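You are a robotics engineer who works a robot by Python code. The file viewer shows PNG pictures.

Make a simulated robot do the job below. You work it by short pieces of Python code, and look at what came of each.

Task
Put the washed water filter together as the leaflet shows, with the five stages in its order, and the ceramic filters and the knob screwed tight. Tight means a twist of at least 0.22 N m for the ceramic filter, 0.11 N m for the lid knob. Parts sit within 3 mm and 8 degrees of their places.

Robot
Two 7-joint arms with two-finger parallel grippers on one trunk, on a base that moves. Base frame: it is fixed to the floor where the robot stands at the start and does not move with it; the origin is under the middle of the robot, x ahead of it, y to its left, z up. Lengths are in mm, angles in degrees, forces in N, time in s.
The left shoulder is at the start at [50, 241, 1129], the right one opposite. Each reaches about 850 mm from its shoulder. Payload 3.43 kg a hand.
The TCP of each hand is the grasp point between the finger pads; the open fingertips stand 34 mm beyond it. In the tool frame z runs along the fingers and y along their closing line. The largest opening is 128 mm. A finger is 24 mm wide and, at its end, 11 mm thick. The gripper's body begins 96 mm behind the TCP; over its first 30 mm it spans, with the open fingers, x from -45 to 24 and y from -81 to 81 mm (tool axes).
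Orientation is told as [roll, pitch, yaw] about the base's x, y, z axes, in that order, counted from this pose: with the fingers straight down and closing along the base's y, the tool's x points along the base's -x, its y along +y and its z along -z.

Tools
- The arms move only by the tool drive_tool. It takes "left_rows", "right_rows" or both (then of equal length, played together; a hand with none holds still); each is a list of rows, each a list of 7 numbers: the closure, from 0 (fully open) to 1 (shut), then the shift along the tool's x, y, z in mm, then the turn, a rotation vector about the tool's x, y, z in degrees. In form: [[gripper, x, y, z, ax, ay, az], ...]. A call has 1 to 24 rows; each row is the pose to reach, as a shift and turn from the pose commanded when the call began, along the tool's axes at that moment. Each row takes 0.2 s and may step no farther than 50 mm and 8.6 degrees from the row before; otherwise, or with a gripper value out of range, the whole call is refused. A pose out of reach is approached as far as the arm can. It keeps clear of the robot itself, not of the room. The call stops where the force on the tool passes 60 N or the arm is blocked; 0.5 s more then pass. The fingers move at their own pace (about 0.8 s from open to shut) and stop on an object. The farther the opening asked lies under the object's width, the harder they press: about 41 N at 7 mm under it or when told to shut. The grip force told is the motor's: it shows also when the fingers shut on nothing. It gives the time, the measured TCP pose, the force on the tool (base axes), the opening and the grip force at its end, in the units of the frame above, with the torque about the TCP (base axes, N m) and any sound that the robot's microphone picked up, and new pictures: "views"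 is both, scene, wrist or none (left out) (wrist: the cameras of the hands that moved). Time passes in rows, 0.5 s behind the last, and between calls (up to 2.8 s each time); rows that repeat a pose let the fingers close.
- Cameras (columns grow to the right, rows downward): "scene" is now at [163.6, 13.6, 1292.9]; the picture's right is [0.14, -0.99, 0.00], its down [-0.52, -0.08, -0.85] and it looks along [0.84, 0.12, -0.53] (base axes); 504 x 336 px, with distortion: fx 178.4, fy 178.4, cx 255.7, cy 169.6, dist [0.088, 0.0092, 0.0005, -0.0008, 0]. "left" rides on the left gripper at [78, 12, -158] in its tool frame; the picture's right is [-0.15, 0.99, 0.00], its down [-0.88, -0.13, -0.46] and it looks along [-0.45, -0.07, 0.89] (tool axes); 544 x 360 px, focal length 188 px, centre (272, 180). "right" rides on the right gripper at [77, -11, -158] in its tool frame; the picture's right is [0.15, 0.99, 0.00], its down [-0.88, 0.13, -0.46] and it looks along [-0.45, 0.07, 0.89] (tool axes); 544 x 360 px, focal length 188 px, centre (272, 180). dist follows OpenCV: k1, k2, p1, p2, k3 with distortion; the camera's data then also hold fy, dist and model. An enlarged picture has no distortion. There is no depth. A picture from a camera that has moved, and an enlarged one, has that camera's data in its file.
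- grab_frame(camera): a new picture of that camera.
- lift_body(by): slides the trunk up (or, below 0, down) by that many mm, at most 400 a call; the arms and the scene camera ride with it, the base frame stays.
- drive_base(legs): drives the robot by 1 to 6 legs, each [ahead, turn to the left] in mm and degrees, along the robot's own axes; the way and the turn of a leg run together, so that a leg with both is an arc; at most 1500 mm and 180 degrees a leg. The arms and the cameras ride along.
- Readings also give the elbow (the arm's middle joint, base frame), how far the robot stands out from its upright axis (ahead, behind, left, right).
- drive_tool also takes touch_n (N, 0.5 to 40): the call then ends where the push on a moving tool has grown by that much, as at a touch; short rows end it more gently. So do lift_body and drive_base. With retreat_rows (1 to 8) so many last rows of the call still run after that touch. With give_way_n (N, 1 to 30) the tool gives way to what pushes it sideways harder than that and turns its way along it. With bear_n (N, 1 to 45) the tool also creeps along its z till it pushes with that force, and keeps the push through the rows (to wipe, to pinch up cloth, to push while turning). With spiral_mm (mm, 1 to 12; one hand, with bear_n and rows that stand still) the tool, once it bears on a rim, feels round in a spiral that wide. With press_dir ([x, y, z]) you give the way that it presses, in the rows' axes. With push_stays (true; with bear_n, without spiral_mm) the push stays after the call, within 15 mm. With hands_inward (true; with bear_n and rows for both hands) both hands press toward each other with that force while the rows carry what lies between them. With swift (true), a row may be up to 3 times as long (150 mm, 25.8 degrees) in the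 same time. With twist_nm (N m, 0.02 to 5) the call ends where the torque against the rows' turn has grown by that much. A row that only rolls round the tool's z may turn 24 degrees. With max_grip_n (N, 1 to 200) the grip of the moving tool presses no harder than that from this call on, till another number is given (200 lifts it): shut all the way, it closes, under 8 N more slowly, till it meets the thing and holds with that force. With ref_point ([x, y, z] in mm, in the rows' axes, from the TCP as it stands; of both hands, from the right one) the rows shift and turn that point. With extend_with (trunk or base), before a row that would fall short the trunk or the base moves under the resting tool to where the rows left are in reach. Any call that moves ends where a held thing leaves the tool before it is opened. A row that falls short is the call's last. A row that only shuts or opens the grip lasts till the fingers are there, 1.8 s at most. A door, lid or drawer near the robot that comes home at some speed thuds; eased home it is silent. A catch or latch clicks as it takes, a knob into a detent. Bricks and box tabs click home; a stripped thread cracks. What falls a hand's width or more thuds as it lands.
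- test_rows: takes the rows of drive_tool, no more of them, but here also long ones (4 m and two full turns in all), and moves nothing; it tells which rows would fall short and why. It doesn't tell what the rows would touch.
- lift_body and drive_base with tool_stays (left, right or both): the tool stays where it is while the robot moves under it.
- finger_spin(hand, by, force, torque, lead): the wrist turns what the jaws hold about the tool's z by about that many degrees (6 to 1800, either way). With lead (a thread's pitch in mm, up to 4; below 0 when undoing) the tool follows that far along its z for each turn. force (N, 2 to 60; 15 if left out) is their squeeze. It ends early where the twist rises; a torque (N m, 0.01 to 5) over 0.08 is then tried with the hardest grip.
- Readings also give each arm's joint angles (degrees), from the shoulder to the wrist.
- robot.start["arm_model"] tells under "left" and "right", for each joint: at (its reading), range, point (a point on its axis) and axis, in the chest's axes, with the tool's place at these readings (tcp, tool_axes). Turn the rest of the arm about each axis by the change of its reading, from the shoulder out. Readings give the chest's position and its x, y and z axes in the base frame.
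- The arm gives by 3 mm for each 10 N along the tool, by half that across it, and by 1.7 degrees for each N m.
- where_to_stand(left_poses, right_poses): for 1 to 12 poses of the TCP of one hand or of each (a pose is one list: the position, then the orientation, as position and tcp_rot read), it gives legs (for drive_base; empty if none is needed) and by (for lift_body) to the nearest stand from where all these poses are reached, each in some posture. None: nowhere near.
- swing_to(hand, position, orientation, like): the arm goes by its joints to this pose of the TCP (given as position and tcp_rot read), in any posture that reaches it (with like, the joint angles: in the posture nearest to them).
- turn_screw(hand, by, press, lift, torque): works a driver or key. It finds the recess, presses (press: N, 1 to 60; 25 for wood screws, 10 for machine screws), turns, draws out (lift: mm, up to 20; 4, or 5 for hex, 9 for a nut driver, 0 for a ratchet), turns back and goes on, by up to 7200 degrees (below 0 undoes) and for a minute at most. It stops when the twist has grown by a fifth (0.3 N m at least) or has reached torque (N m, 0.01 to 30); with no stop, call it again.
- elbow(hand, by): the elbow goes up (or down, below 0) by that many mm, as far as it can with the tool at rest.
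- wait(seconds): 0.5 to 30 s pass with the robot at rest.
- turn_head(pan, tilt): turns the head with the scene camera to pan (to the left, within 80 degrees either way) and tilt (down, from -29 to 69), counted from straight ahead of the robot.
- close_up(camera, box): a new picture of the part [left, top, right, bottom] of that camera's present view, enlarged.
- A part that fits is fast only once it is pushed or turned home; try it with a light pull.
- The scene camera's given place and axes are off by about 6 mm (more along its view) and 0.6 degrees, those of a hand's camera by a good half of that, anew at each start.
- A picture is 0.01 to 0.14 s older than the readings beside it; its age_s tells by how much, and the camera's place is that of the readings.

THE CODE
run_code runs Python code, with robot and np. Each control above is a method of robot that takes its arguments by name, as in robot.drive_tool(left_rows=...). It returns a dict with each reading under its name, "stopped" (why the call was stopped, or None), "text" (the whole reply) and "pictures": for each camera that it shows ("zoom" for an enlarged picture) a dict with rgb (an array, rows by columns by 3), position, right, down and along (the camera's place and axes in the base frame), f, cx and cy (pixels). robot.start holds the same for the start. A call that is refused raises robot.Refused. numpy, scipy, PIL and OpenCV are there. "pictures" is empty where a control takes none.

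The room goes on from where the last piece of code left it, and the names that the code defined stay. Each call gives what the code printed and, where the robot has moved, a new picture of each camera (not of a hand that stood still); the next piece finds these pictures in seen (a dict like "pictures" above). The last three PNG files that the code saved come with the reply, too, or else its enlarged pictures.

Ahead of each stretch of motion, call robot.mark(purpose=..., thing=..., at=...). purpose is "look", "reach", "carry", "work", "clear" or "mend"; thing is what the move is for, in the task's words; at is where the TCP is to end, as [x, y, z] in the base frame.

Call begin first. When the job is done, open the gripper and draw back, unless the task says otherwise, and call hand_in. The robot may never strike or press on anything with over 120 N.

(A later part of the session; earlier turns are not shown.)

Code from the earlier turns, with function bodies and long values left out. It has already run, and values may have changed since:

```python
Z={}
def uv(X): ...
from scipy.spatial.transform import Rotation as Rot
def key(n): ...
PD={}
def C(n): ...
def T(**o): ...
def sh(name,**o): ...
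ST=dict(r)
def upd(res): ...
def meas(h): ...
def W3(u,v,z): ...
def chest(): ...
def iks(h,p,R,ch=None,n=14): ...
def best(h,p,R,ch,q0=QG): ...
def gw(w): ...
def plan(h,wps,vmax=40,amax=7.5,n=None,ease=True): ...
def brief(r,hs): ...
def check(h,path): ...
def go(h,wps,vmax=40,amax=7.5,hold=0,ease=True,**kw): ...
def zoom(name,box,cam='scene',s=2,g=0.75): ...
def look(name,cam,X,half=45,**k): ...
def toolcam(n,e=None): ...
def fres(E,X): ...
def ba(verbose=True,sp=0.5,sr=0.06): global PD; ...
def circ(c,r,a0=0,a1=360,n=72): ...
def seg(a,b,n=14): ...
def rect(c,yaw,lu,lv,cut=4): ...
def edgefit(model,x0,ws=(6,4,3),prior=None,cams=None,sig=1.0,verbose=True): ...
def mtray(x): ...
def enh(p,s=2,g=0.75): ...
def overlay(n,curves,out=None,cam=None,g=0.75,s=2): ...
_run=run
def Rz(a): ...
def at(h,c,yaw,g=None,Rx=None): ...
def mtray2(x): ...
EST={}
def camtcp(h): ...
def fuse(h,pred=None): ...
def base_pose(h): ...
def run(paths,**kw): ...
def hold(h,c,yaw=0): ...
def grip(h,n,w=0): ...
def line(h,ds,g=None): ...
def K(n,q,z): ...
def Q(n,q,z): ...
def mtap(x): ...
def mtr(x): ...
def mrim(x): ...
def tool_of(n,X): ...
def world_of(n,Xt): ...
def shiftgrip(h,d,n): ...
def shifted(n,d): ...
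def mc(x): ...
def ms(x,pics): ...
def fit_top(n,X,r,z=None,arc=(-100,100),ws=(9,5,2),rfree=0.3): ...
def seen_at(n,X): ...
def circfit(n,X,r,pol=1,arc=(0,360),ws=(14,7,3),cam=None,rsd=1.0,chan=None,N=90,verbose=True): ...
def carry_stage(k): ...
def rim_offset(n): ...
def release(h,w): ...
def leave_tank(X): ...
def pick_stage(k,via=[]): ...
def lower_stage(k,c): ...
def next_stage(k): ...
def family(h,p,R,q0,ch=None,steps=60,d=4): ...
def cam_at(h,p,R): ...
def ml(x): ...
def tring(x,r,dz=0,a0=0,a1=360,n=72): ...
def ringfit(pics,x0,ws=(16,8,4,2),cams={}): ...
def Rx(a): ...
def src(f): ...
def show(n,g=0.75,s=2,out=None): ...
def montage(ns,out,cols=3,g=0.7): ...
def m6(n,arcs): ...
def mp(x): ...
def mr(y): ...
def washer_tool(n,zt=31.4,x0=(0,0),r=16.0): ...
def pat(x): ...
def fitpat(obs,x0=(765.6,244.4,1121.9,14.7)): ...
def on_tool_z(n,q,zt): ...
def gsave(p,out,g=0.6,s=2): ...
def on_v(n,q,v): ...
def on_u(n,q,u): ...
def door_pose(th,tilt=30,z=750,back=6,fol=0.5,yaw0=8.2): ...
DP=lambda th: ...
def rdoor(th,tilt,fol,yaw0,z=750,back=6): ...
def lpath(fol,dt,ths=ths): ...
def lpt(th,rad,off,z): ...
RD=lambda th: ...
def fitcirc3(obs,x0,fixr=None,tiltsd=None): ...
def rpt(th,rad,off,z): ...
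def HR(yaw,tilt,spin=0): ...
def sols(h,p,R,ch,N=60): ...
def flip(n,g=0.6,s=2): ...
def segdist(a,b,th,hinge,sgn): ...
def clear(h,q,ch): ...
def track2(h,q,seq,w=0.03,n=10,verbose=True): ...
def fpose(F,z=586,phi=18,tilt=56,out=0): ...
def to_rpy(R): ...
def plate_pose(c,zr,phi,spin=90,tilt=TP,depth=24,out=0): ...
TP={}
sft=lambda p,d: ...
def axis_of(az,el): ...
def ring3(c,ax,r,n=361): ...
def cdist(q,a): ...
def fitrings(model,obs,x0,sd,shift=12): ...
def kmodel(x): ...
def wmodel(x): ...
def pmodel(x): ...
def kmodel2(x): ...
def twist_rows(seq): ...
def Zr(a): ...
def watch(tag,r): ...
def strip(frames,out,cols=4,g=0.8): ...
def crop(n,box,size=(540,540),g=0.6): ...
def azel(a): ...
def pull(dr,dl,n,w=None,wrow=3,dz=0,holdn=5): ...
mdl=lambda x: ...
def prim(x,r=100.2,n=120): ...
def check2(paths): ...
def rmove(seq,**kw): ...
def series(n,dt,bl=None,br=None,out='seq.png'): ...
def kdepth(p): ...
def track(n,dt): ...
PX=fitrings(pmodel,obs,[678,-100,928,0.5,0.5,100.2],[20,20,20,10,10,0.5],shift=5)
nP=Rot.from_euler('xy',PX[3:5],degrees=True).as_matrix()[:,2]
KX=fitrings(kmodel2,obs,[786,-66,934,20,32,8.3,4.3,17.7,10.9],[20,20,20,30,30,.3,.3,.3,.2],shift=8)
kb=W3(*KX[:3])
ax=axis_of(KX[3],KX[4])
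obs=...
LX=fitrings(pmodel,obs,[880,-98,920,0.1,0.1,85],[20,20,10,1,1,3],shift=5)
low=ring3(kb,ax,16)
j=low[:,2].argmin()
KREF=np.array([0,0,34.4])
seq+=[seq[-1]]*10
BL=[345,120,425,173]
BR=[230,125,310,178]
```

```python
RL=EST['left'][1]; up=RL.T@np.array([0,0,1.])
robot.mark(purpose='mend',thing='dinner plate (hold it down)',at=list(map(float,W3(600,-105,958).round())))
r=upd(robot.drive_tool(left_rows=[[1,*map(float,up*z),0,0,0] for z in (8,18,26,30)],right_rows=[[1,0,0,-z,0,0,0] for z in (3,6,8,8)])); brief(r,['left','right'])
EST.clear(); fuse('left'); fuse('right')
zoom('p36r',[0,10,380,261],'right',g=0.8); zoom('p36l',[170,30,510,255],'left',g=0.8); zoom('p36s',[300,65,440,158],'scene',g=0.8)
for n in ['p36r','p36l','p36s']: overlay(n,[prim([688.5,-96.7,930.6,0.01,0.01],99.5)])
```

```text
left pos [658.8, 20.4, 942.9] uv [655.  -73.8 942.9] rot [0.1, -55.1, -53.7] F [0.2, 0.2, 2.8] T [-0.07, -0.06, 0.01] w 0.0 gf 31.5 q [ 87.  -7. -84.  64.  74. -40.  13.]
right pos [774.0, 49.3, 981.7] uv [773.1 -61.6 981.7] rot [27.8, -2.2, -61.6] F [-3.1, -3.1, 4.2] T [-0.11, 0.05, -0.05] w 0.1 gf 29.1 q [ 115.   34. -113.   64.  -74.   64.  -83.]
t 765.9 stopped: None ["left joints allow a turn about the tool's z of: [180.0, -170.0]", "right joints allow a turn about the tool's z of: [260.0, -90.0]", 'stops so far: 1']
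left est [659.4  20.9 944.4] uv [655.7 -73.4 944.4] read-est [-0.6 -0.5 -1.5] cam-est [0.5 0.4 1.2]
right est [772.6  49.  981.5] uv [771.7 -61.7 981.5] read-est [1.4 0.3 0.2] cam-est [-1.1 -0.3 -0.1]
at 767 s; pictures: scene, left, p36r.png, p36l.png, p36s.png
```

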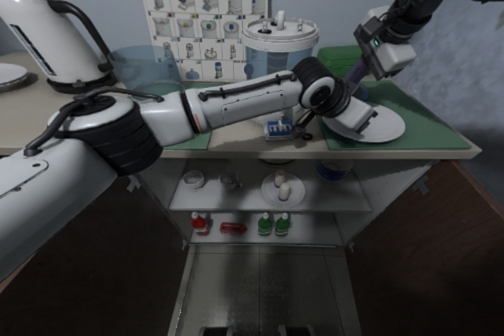

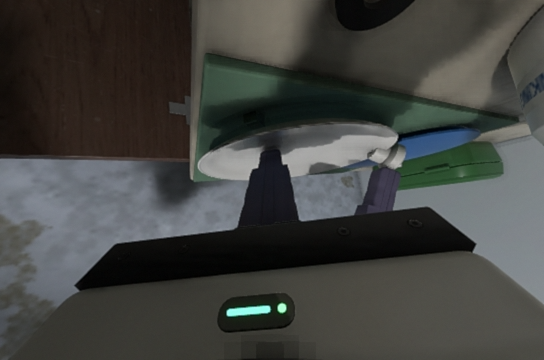

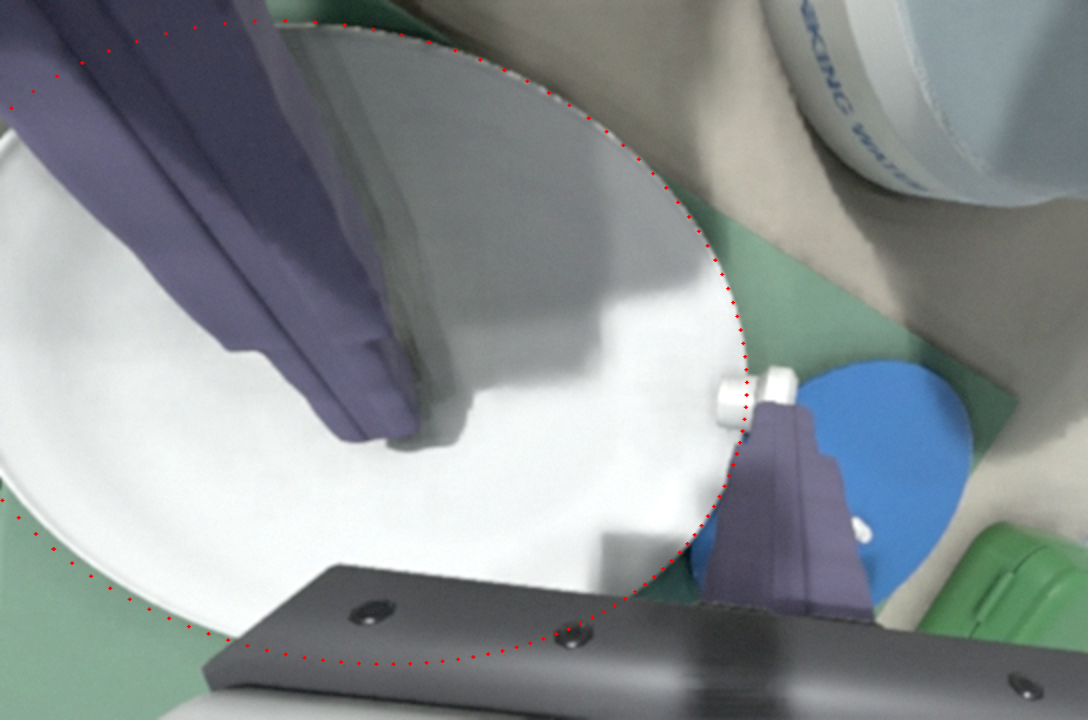

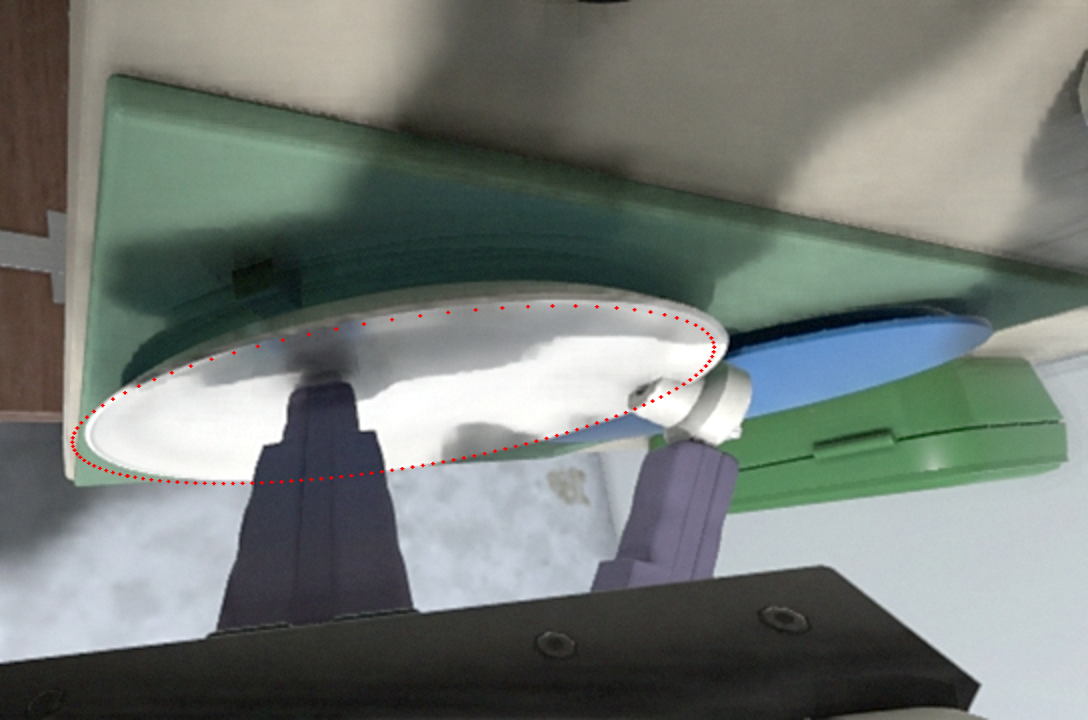

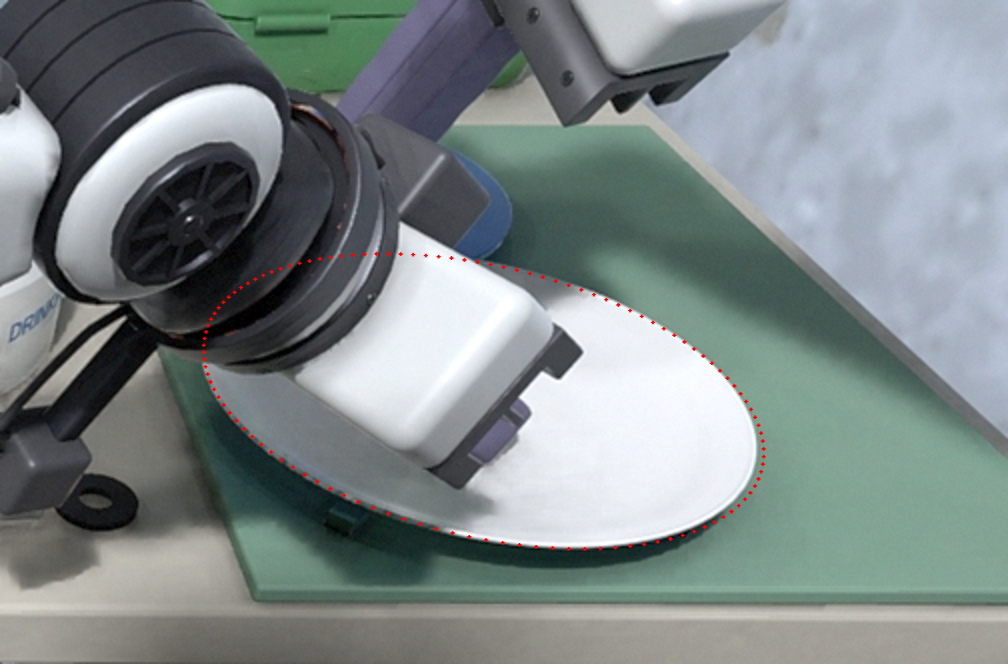

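```python
pL,RL=EST['left']; pR,RRr=EST['right']
PCm=W3(695,-93.5,930.6); cpt=PCm+axis_of(202,0)*69; cpt[2]=922; pLp=cpt-RL@np.array([12,0,34.4])
pl_=plan('left',[(pL+[0,0,10]+axis_of(202,0)*14,RL,1.0),(pLp+[0,0,3],RL,1.0)],n=4); pr_=[(pR-RRr[:,2]*z,RRr,1.0) for z in (6,12,15,15)]
robot.mark(purpose='mend',thing='dinner plate (hold it down)',at=list(map(float,pLp.round())))
if check2({'left':pl_,'right':pr_}):
    r=run({'left':pl_,'right':pr_})
    RL=EST['left'][1]; pd=list(map(float,RL.T@np.array([0,0,-1.]))); bk=RL.T@axis_of(202,0)
    rows=[[1,*map(float,bk*s),0,0,0] for s in (0,0,0,0,0,0,3,7,11,15,19,22,22,22,22)]
    r=upd(robot.drive_tool(left_rows=rows,bear_n=42,press_dir=pd,push_stays=True)); brief(r,['left']); fuse('left')
    zoom('p37r',[0,10,380,261],'right',g=0.8); zoom('p37l',[200,50,540,275],'left',g=0.8); zoom('p37s',[300,65,440,158],'scene',g=0.8)
    for n in ['p37r','p37l','p37s']: overlay(n,[prim([680,-99.5,930.6,0.01,0.01],99.5)])
```

```text
every row is in reach
left pos [630.0, -10.7, 950.8] uv [ 622.  -100.4  950.8] rot [0.0, -55.0, -53.7] F [-0.5, 1.3, -0.6] T [0.02, 0.0, 0.01] w 0.0 gf 32.1 q [ 90. -10. -86.  66.  70. -41.  22.]
right pos [767.5, 48.1, 994.0] uv [766.5 -61.9 994. ] rot [27.9, -2.2, -61.6] F [-0.4, -0.5, 0.1] T [0.0, 0.01, 0.0] w 0.1 gf 29.6 q [ 116.   35. -113.   66.  -74.   65.  -82.]
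t 769.4 stopped: None ["left joints allow a turn about the tool's z of: [200.0, -160.0]", "right joints allow a turn about the tool's z of: [260.0, -90.0]", 'stops so far: 1']
left est [629.6 -11.  953. ] uv [ 621.6 -100.7  953. ] read-est [ 0.4  0.3 -2.2] cam-est [ 0.6 -0.4 -0.3]
right est [766.5  47.3 994.6] uv [765.4 -62.6 994.6] read-est [ 1.   0.8 -0.6] cam-est [-0.4  0.8  0.1]
left pos [618.3, -16.5, 940.7] uv [ 609.6 -104.5  940.7] rot [1.9, -59.0, -54.7] F [10.4, 5.9, 40.4] T [-0.65, -0.79, 0.31] w 0.0 gf 31.6 q [ 87. -10. -88.  72.  58. -38.  32.]
t 772.6 stopped: None ["left joints allow a turn about the tool's z of: [150.0, -110.0]", 'stops so far: 1']
left est [618.  -16.3 941.1] uv [ 609.4 -104.3  941.1] read-est [ 0.3 -0.2 -0.4] cam-est [-0.2  0.2  0.3]
at 773 s; pictures: scene, right, left, p37r.png, p37l.png, p37s.png
```

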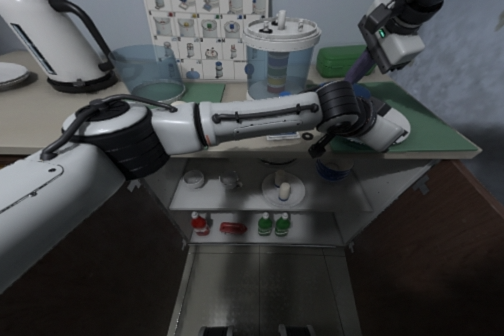

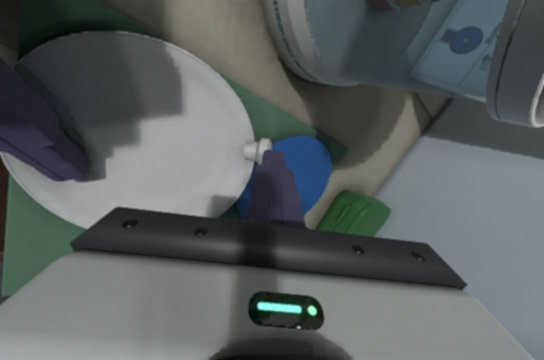

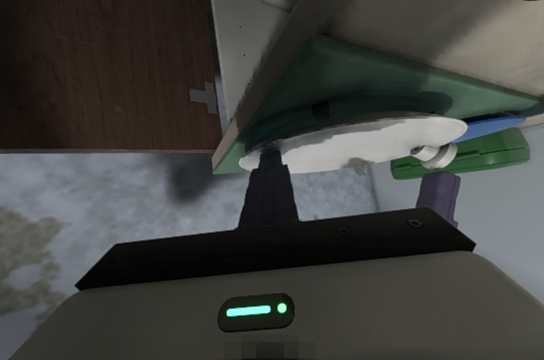

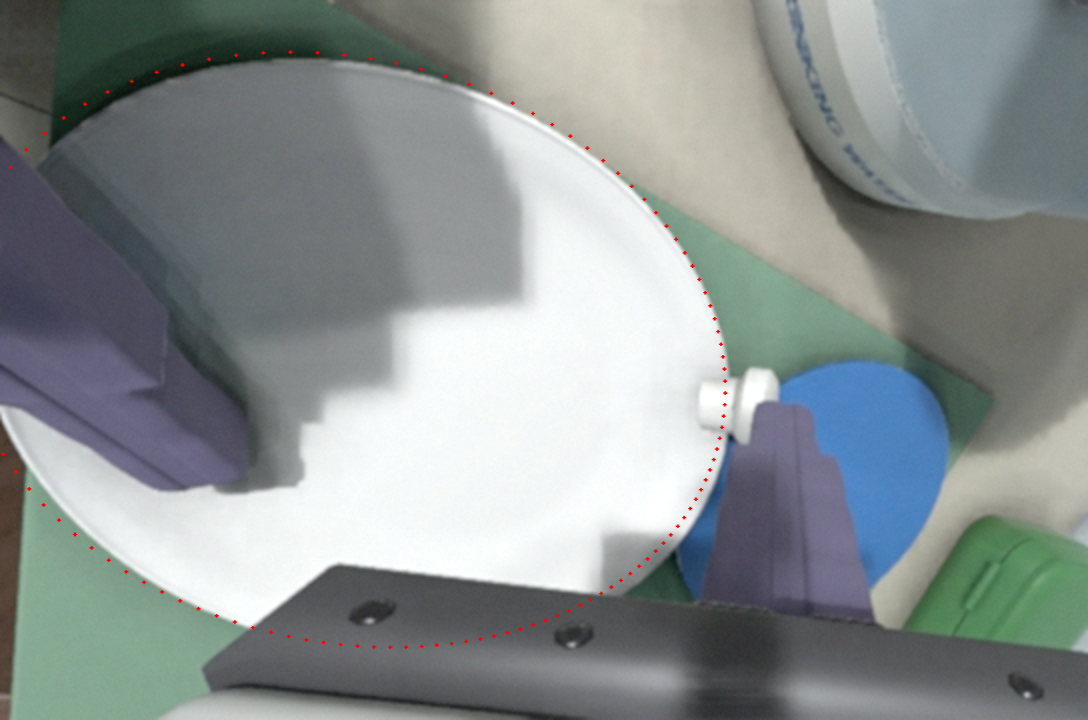

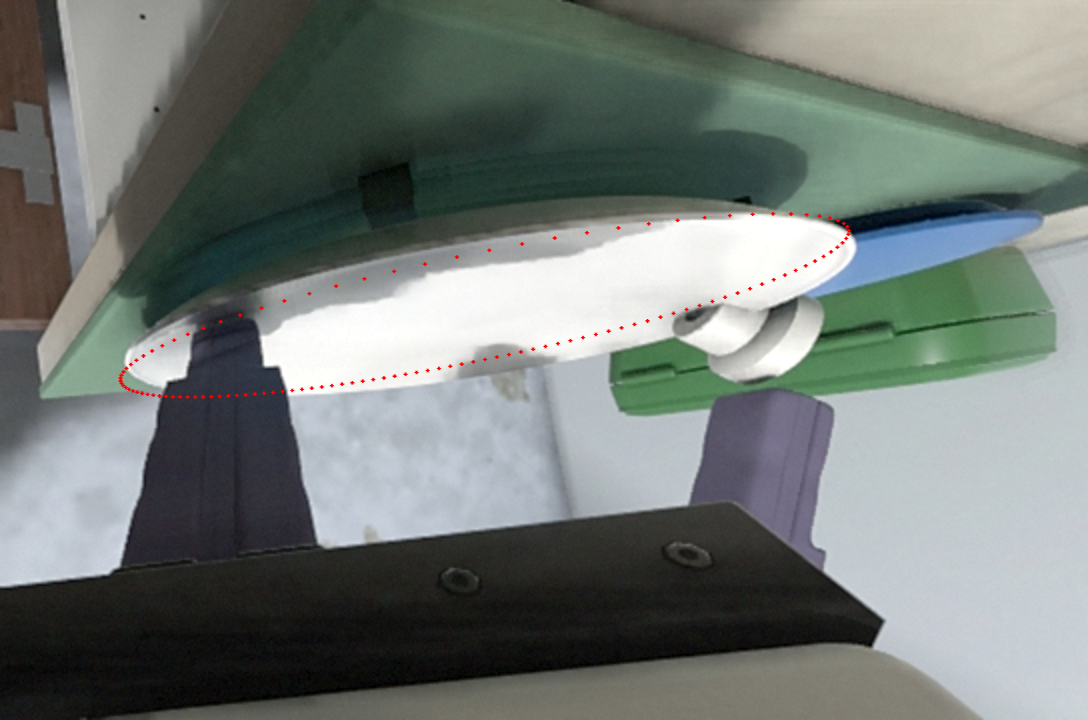

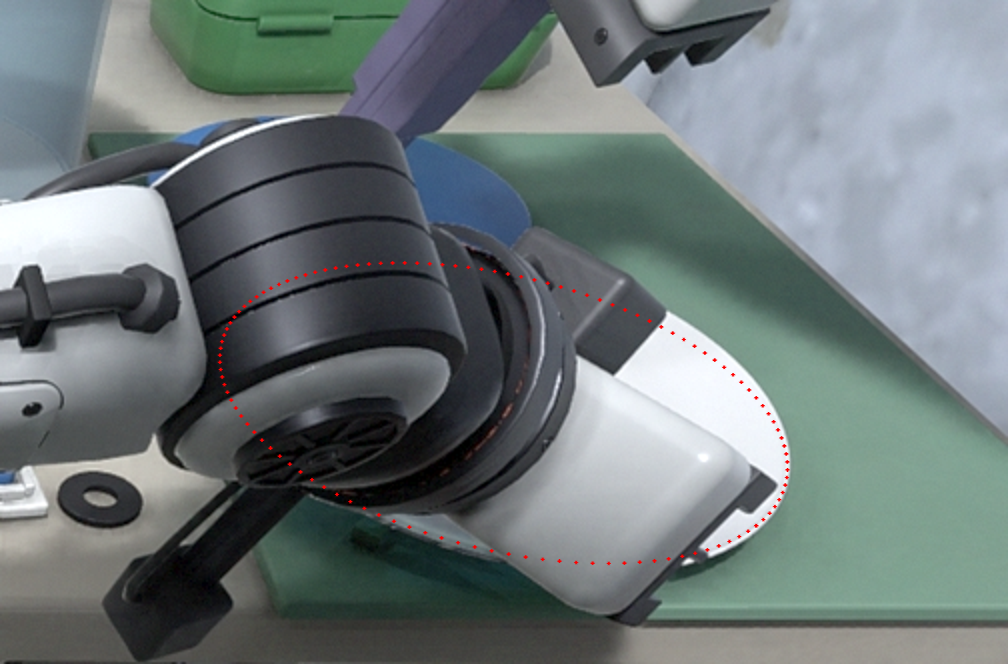

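```python
import inspect
from PIL import Image
ims={}
for c in ['scene','left','right']:
    r=robot.grab_frame(camera=c)
    ims[c]=r['pictures'][c]
    Image.fromarray(ims[c]['rgb']).resize((ims[c]['rgb'].shape[1]*2,ims[c]['rgb'].shape[0]*2),Image.LANCZOS).save(f'cur_{c}.png')
print(r['text'])
print(BL,BR,KREF)
```

```text
taken
[345, 120, 425, 173] [230, 125, 310, 178] [ 0.   0.  34.4]
at 773 s; pictures: cur_scene.png, cur_left.png, cur_right.png
```

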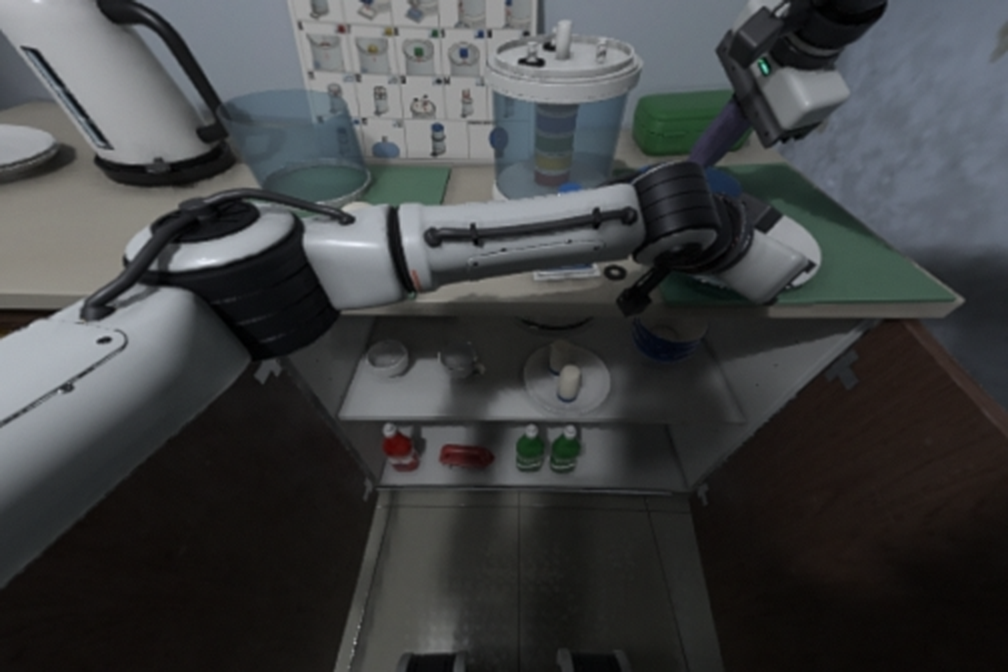

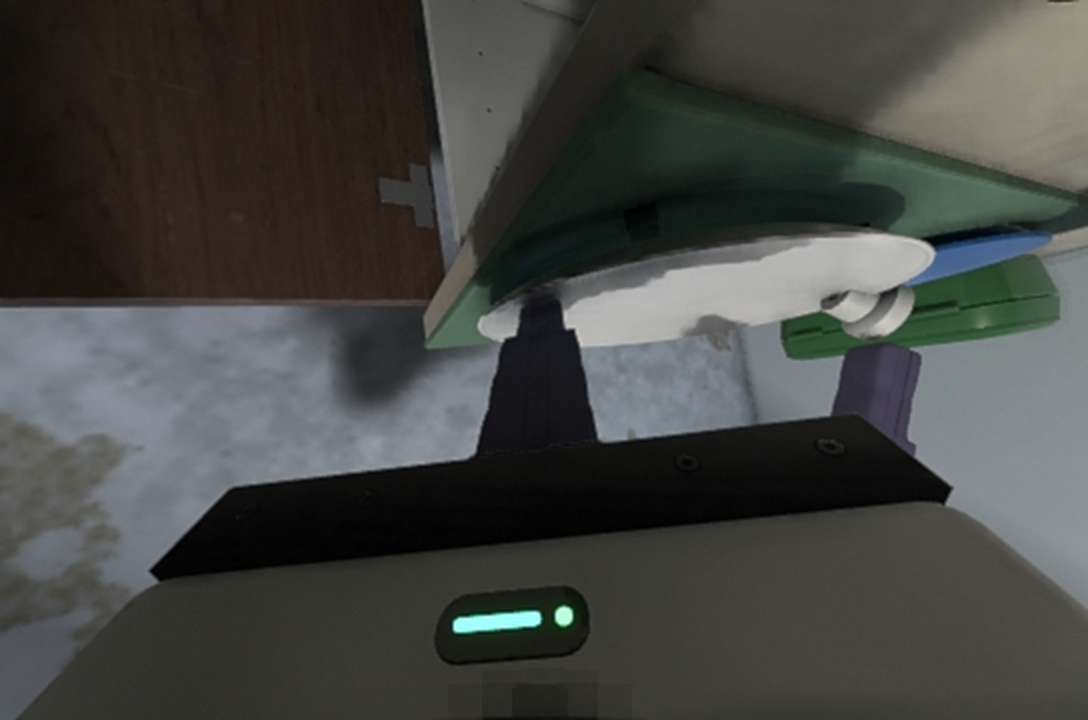

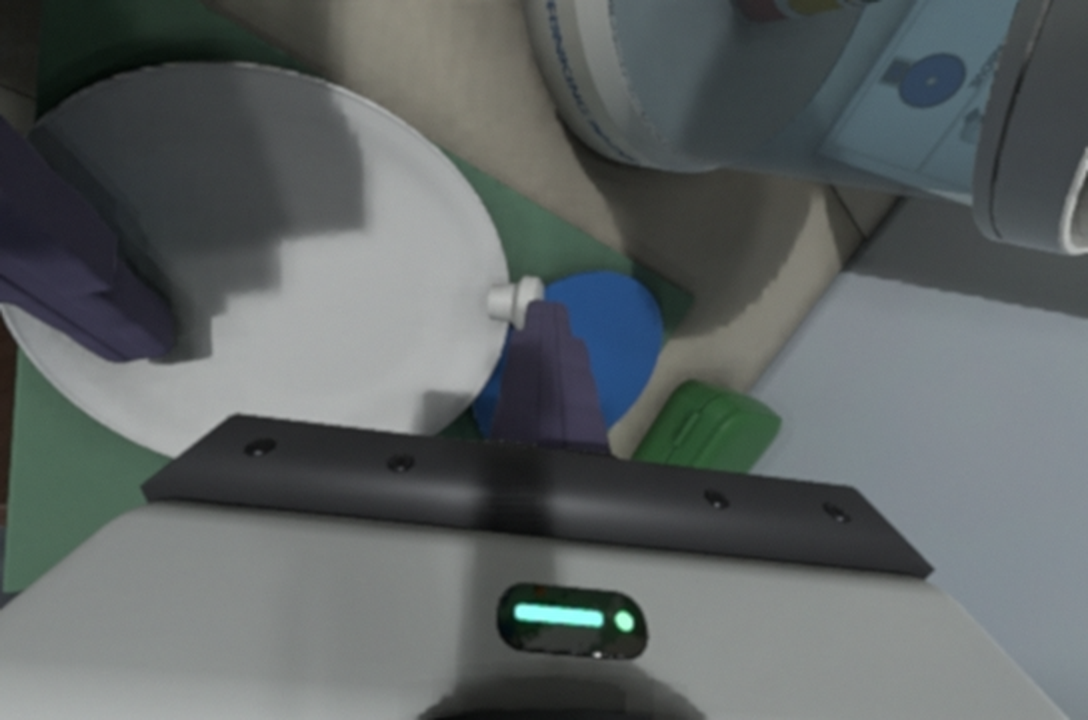

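```python
BL=[395,130,475,183]; BR=[222,124,302,177]
zoom('kl',BL,'left'); zoom('kr',BR,'right')
print(ST['left_contact_force'],ST['right_contact_force'],ST['right_position'],uv(ST['right_position']))
```

```text
[10.4, 5.9, 40.4] [-0.8, -0.4, -0.6] [764.5, 49.5, 996.0] [763.7 -60.  996. ]
at 773 s; pictures: kl.png, kr.png
```

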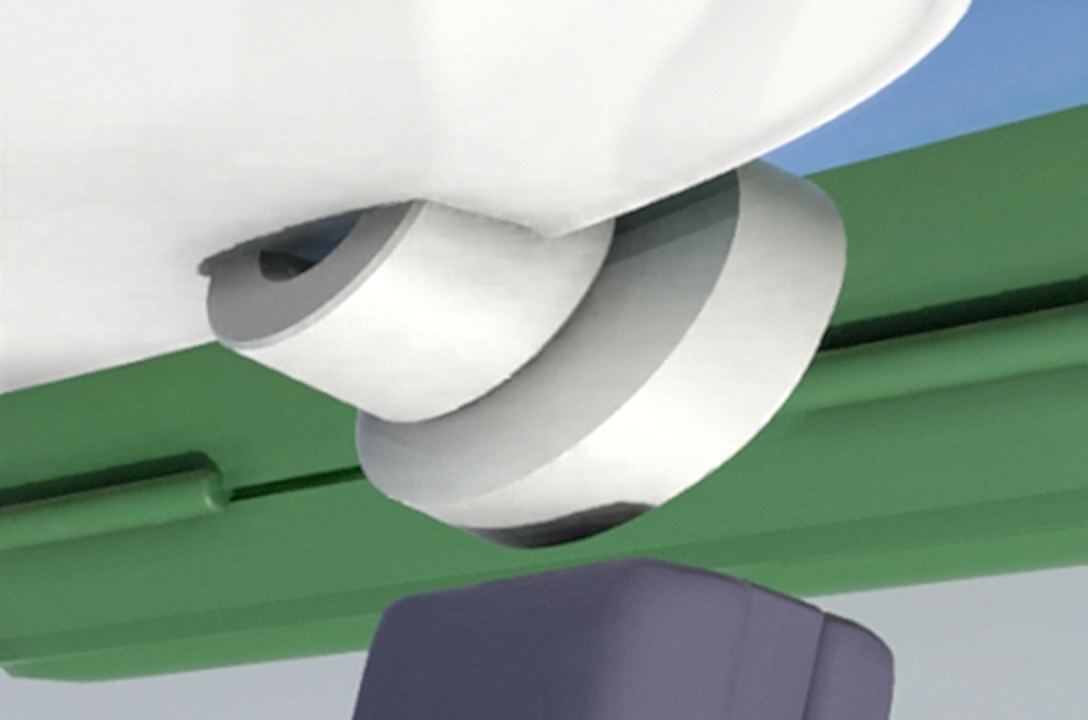

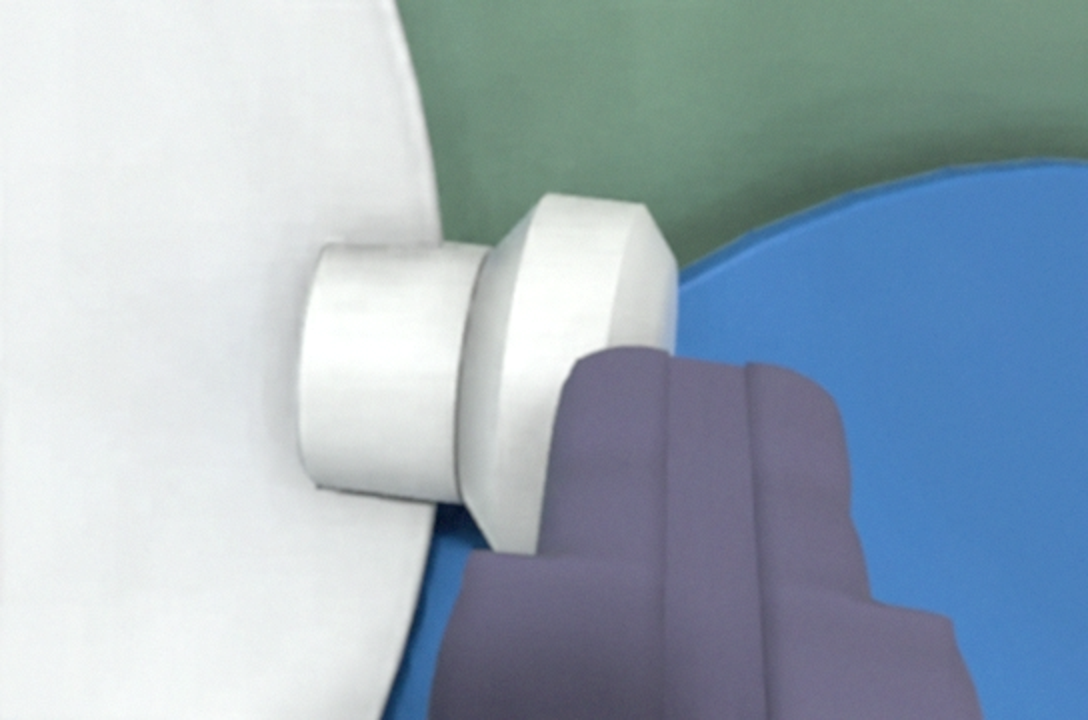

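```python
obs=[('kr','A',[(548,194),(530,240),(512,320),(500,420),(498,500)]),('kr','B',[(642,205),(625,250),(612,320)]),('kr','J',[(488,248),(470,300),(458,380),(457,460)]),('kr','C',[(326,244),(308,300),(299,380),(303,450),(316,485)]),
('kl','C',[(208,300),(215,335),(245,345),(300,325),(360,270),(415,203)]),('kl','J',[(615,225),(600,275),(540,355),(470,405),(410,422),(365,412)]),('kl','A',[(738,172),(738,230),(705,310),(640,395),(560,458),(470,497),(420,505),(375,485),(357,440)]),('kl','B',[(820,195),(845,250),(830,330),(770,420)])]
obs=[(a,b,np.array(c,float)) for a,b,c in obs]
xk=fitrings(kmodel2,obs,[781,-58,950,22,34,8.2,4.3,17.7,10.9],[10,10,10,10,10,.2,.2,.2,.2])
p,R=EST['right']; c=W3(*xk[:3]); ax=axis_of(xk[3],xk[4])
print('EST',uv(p),'meas',uv(meas('right')[0]))
print('head in tool',(R.T@(c-p)).round(1),'axis in tool',(R.T@ax).round(2),'down in tool',(R.T@[0,0,-1]).round(2))
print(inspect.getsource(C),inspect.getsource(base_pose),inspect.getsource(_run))
```

```text
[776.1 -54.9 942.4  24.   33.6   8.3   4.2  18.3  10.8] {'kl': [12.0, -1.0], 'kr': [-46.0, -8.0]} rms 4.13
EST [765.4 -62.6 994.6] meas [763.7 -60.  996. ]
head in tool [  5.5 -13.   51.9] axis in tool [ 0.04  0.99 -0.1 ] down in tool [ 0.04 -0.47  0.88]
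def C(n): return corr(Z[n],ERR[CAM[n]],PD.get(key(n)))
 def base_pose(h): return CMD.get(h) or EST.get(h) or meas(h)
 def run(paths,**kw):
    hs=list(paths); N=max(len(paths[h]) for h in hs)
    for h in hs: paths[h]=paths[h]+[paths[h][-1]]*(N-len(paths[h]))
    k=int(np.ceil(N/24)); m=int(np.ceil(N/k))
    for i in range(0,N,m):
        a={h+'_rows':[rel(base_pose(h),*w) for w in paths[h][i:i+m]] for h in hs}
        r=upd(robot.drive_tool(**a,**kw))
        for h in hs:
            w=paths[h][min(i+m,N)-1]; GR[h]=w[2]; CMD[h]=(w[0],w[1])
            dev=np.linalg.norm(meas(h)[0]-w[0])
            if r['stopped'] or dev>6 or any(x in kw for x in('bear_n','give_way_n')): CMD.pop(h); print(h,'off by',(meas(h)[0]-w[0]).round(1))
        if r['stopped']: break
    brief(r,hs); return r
at 773 s; pictures: none, as the robot has not moved
```

```python
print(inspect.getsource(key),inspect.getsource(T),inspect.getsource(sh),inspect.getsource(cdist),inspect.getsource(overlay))
print(Z['kl']['rgb'].shape, PD.get(key('kl')),PD.get(key('kr')))
```

```text
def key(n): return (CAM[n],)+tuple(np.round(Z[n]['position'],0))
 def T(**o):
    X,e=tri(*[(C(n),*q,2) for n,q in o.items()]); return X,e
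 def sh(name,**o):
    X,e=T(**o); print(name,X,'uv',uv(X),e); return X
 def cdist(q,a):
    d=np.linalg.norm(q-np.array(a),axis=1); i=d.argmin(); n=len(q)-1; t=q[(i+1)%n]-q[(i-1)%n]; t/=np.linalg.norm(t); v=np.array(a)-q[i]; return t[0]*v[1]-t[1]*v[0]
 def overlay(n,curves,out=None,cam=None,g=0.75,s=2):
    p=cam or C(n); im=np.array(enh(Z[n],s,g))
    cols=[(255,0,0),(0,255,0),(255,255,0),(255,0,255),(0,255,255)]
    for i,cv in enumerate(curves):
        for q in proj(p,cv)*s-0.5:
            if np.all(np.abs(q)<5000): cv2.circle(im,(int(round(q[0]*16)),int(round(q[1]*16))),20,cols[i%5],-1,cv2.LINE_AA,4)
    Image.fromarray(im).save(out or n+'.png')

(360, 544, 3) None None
at 773 s; pictures: none, as the robot has not moved
```

```python
sh('headA',kl=(550,335),kr=(518,385)); sh('stemend',kl=(345,215),kr=(320,365))
M=kmodel2(xk)
overlay('kl',[M[k][::6] for k in 'ABJC'],'o1.png'); overlay('kr',[M[k][::6] for k in 'ABJC'],'o2.png')
```

```text
headA [773.1  56.8 944.2] uv [773.3 -54.  944.2] [1.8, 1.8]
stemend [762.7  48.7 932.7] uv [761.8 -60.6 932.7] [2.3, 2.3]
at 773 s; pictures: o1.png, o2.png
```

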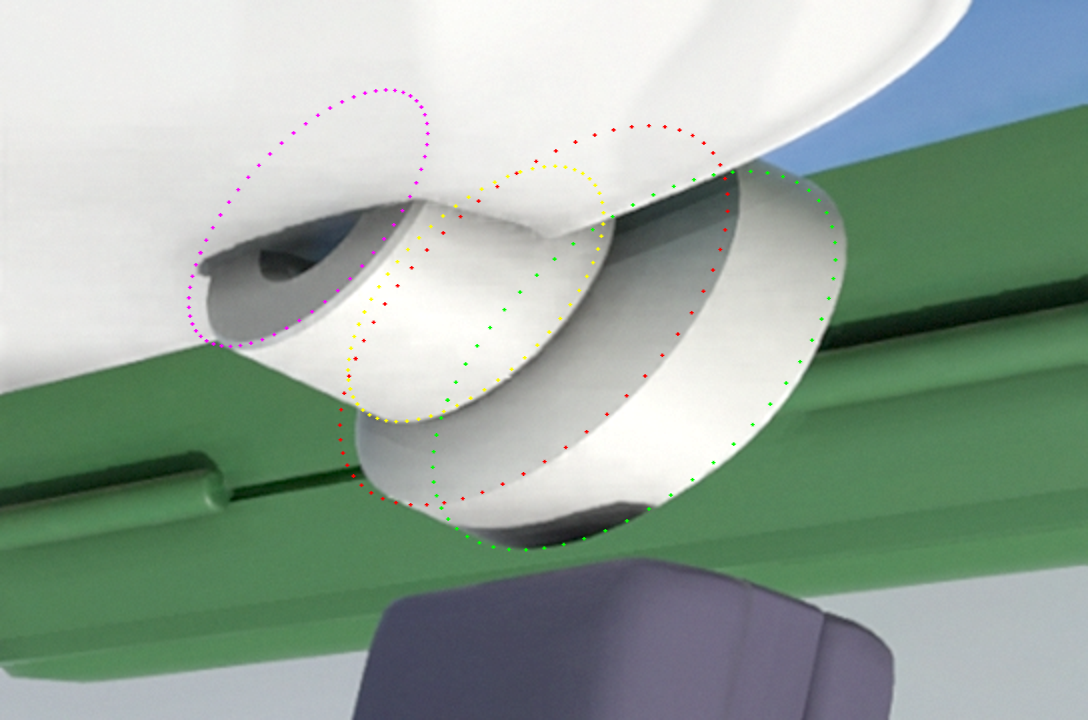

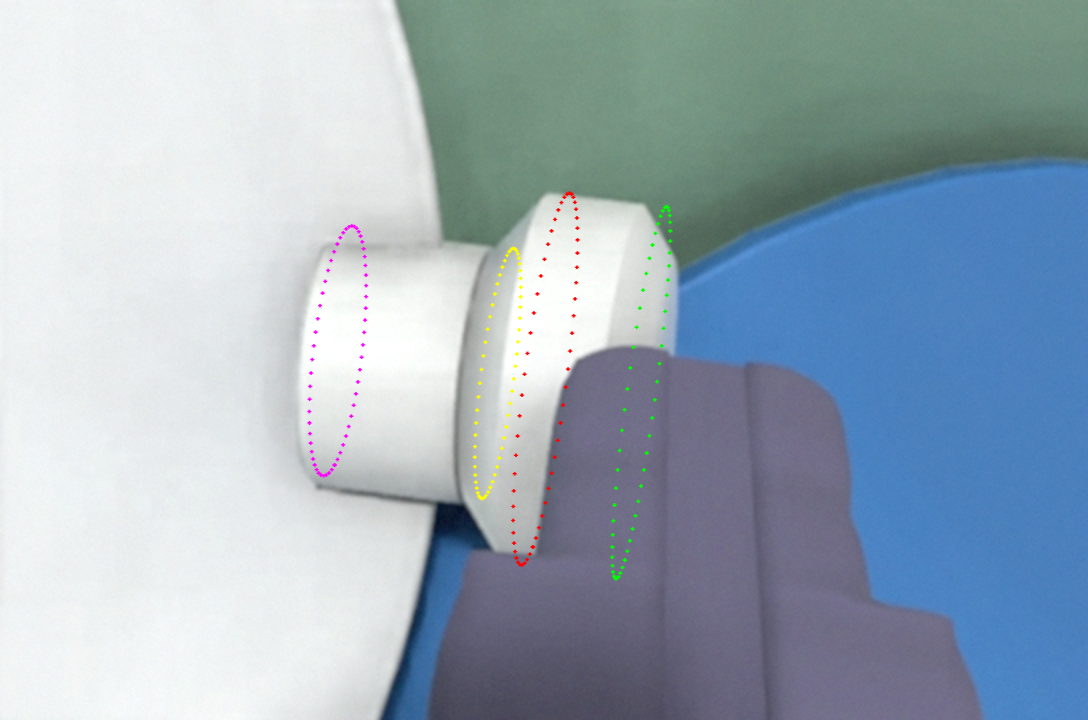

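```python
xk=fitrings(kmodel2,obs,[776,-56,943,22,34,8.2,4.3,17.7,10.9],[10,10,10,10,10,.2,.2,.2,.2],shift=30)
xk2=fitrings(kmodel2,[o for o in obs if o[0]=='kr'],[773,-55,944,22,34,8.2,4.3,17.7,10.9],[10,10,10,10,10,.2,.2,.2,.2],shift=0.1)
for x in (xk,xk2):
    p,R=EST['right']; c=W3(*x[:3]); ax=axis_of(x[3],x[4])
    print('head in tool',(R.T@(c-p)).round(1),'axis in tool',(R.T@ax).round(2))
M=kmodel2(xk2); overlay('kr',[M[k][::6] for k in 'ABJC'],'o2.png')
pz=C('kr'); p,R=TP['kr']
for q in [(521,378),(628,385)]:
    d=pz['along']+np.array(pz['right'])*(q[0]/2-pz['cx'])/pz['f']+np.array(pz['down'])*(q[1]/2-pz['cy'])/pz['f']; d/=np.linalg.norm(d)
    for rng in (215,221,227): print(q,rng,(EST['right'][1].T@(np.array(pz['position'])+d*rng-EST['right'][0])).round(1))
```

```text
[776.5 -54.4 947.   27.3  36.3   8.    4.5  17.8  11. ] {'kl': [-5.0, -51.0], 'kr': [-39.0, -18.0]} rms 0.98
[774.9 -55.4 942.3  26.3  34.4   8.1   4.5  17.8  11. ] {'kr': [0.0, -0.0]} rms 0.46
head in tool [  5.6 -10.4  48.1] axis in tool [ 0.08  0.98 -0.16]
head in tool [  5.4 -14.2  51.4] axis in tool [ 0.07  0.99 -0.12]
(521, 378) 215 [  8.  -15.2  44.6]
(521, 378) 221 [  6.  -15.2  50.3]
(521, 378) 227 [  4.  -15.3  56. ]
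(628, 385) 215 [ 8.6 -6.2 44.8]
(628, 385) 221 [ 6.7 -6.1 50.5]
(628, 385) 227 [ 4.7 -5.9 56.1]
at 773 s; pictures: o2.png
```

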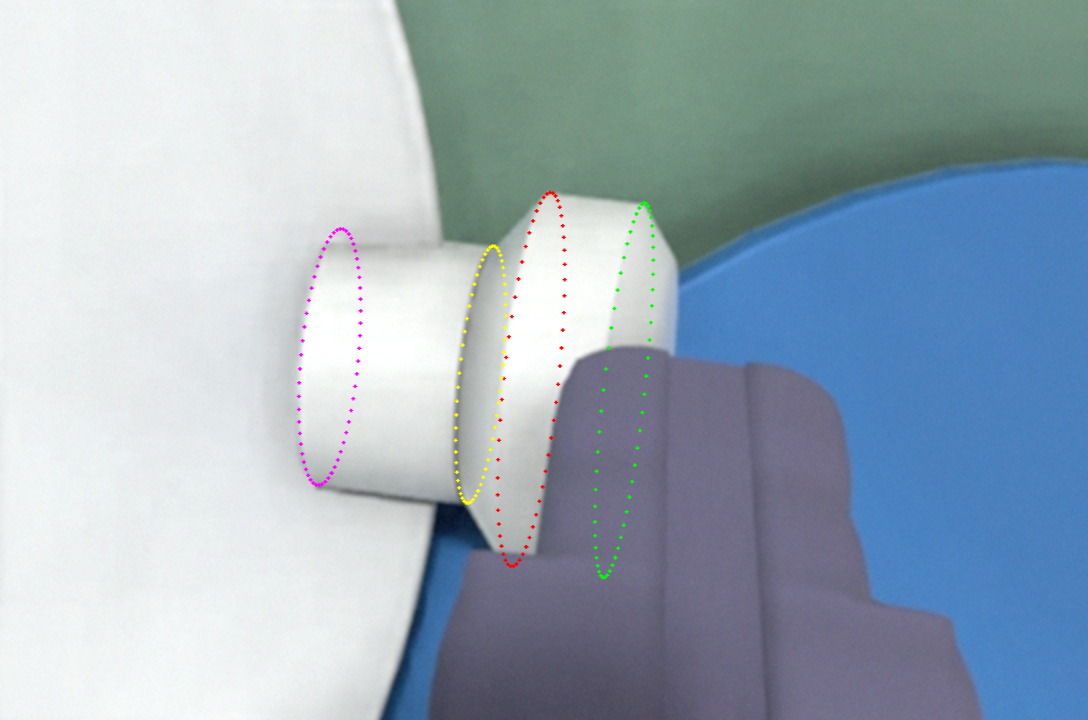

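```python
robot.mark(purpose='mend',thing='lid knob stuck on the dinner plate',at=[770,52,975])
seq=[(-3,-1,3,0,0),(-6,0,5.5,0,0),(-8,4,5.5,0,0),(-10,8,5.5,0,0)]+[(-10,8+2*k,5.5,0,0) for k in range(1,8)]+[(-10,22,5.5,0,0)]*4
r=rmove(seq)
zoom('kl',BL,'left'); zoom('kr',BR,'right')
```

```text
right pos [759.7, 51.8, 980.7] uv [759.3 -57.1 980.7] rot [27.8, -2.7, -62.0] F [-19.8, -11.6, 19.3] T [-0.55, 1.04, -0.13] w 0.1 gf 29.7 q [ 115.   36. -113.   69.  -76.   64.  -80.]
t 775.8 stopped: None ["right joints allow a turn about the tool's z of: [260.0, -90.0]", 'stops so far: 1']
R force in tool axes [ -1.3  -6.5 -18.1] torque [ 1.18 -0.03  0.07] L [ 608.1 -105.1  942.7] [7.8, 16.8, 45.9]
at 777 s; pictures: scene, right, kl.png, kr.png
```

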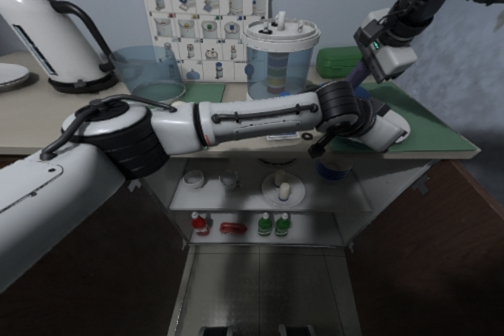

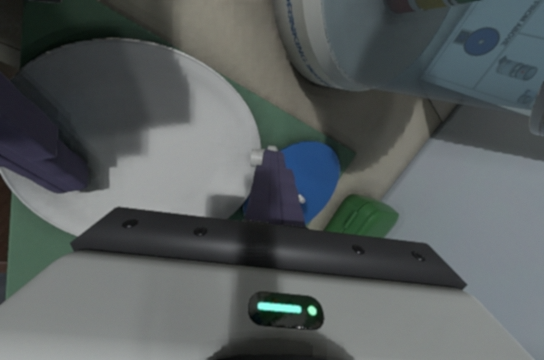

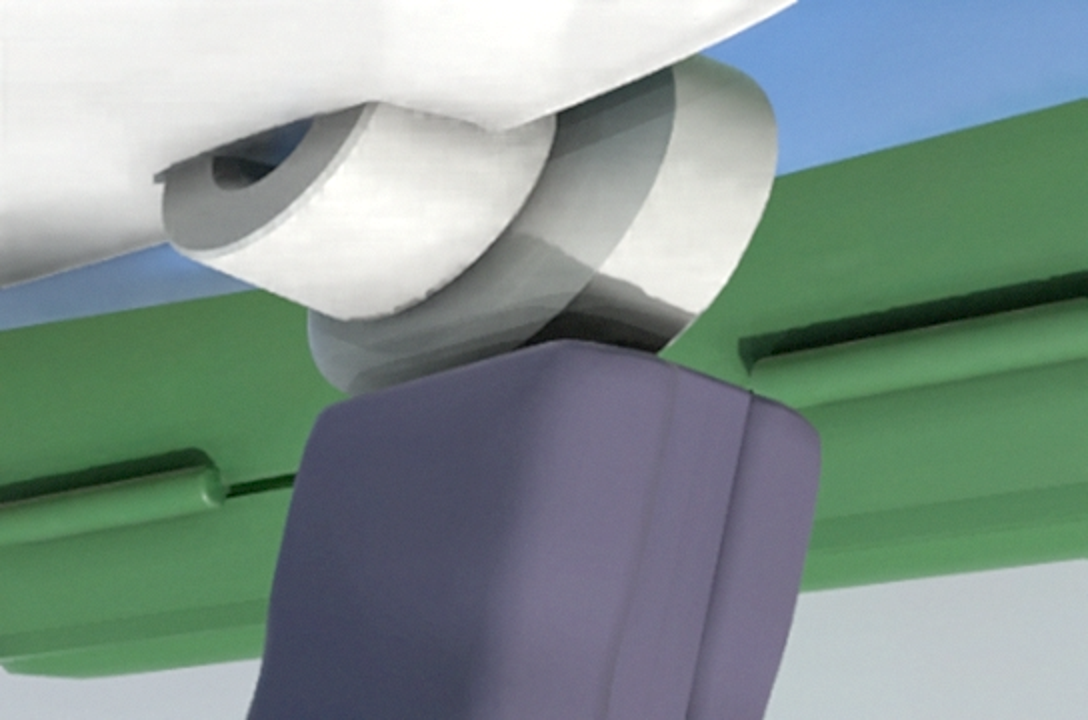

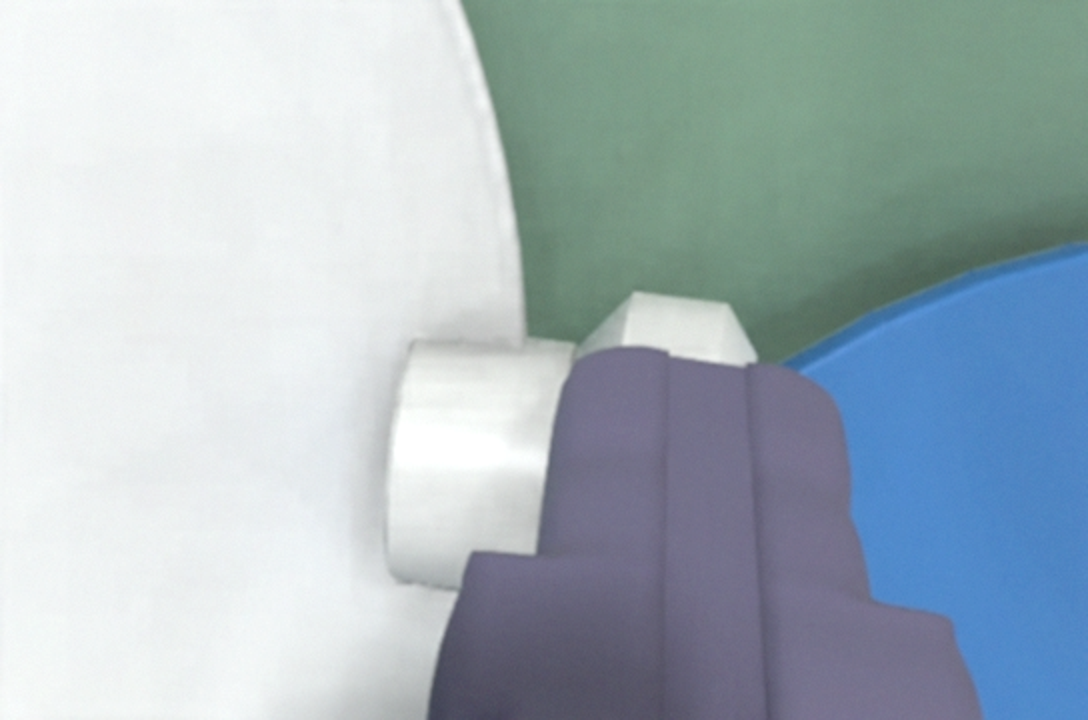

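```python
BL=[392,124,472,177]; BR=[225,130,305,183]
seq=[(0,2*k,0,0,0) for k in range(1,8)]+[(0,14,0,0,0)]*6
r=rmove(seq)
series(4,3)
```

```text
right pos [762.6, 53.6, 982.0] uv [762.4 -55.7 982. ] rot [28.2, -2.8, -62.2] F [-10.0, -7.8, 15.3] T [0.3, -1.04, 0.0] w 0.1 gf 29.5 q [ 115.   35. -114.   68.  -75.   63.  -80.]
t 782.4 stopped: None ["right joints allow a turn about the tool's z of: [260.0, -90.0]", 'stops so far: 1']
R force in tool axes [ -2.1  -9.9 -33.7] torque [-1.06 -0.22 -0.06] L [ 607.2 -102.7  942.2] [18.0, -1.2, 36.2]
785.6 [16.42, 4.79, 41.58] [-18.19, -11.33, 23.09] 0.1 []
788.8 [16.73, 5.21, 41.7] [-16.67, -10.69, 23.19] 0.1 []
791.9 [16.93, 3.67, 41.2] [-15.32, -9.94, 21.55] 0.1 []
at 792 s; pictures: scene, right, seq.png
```

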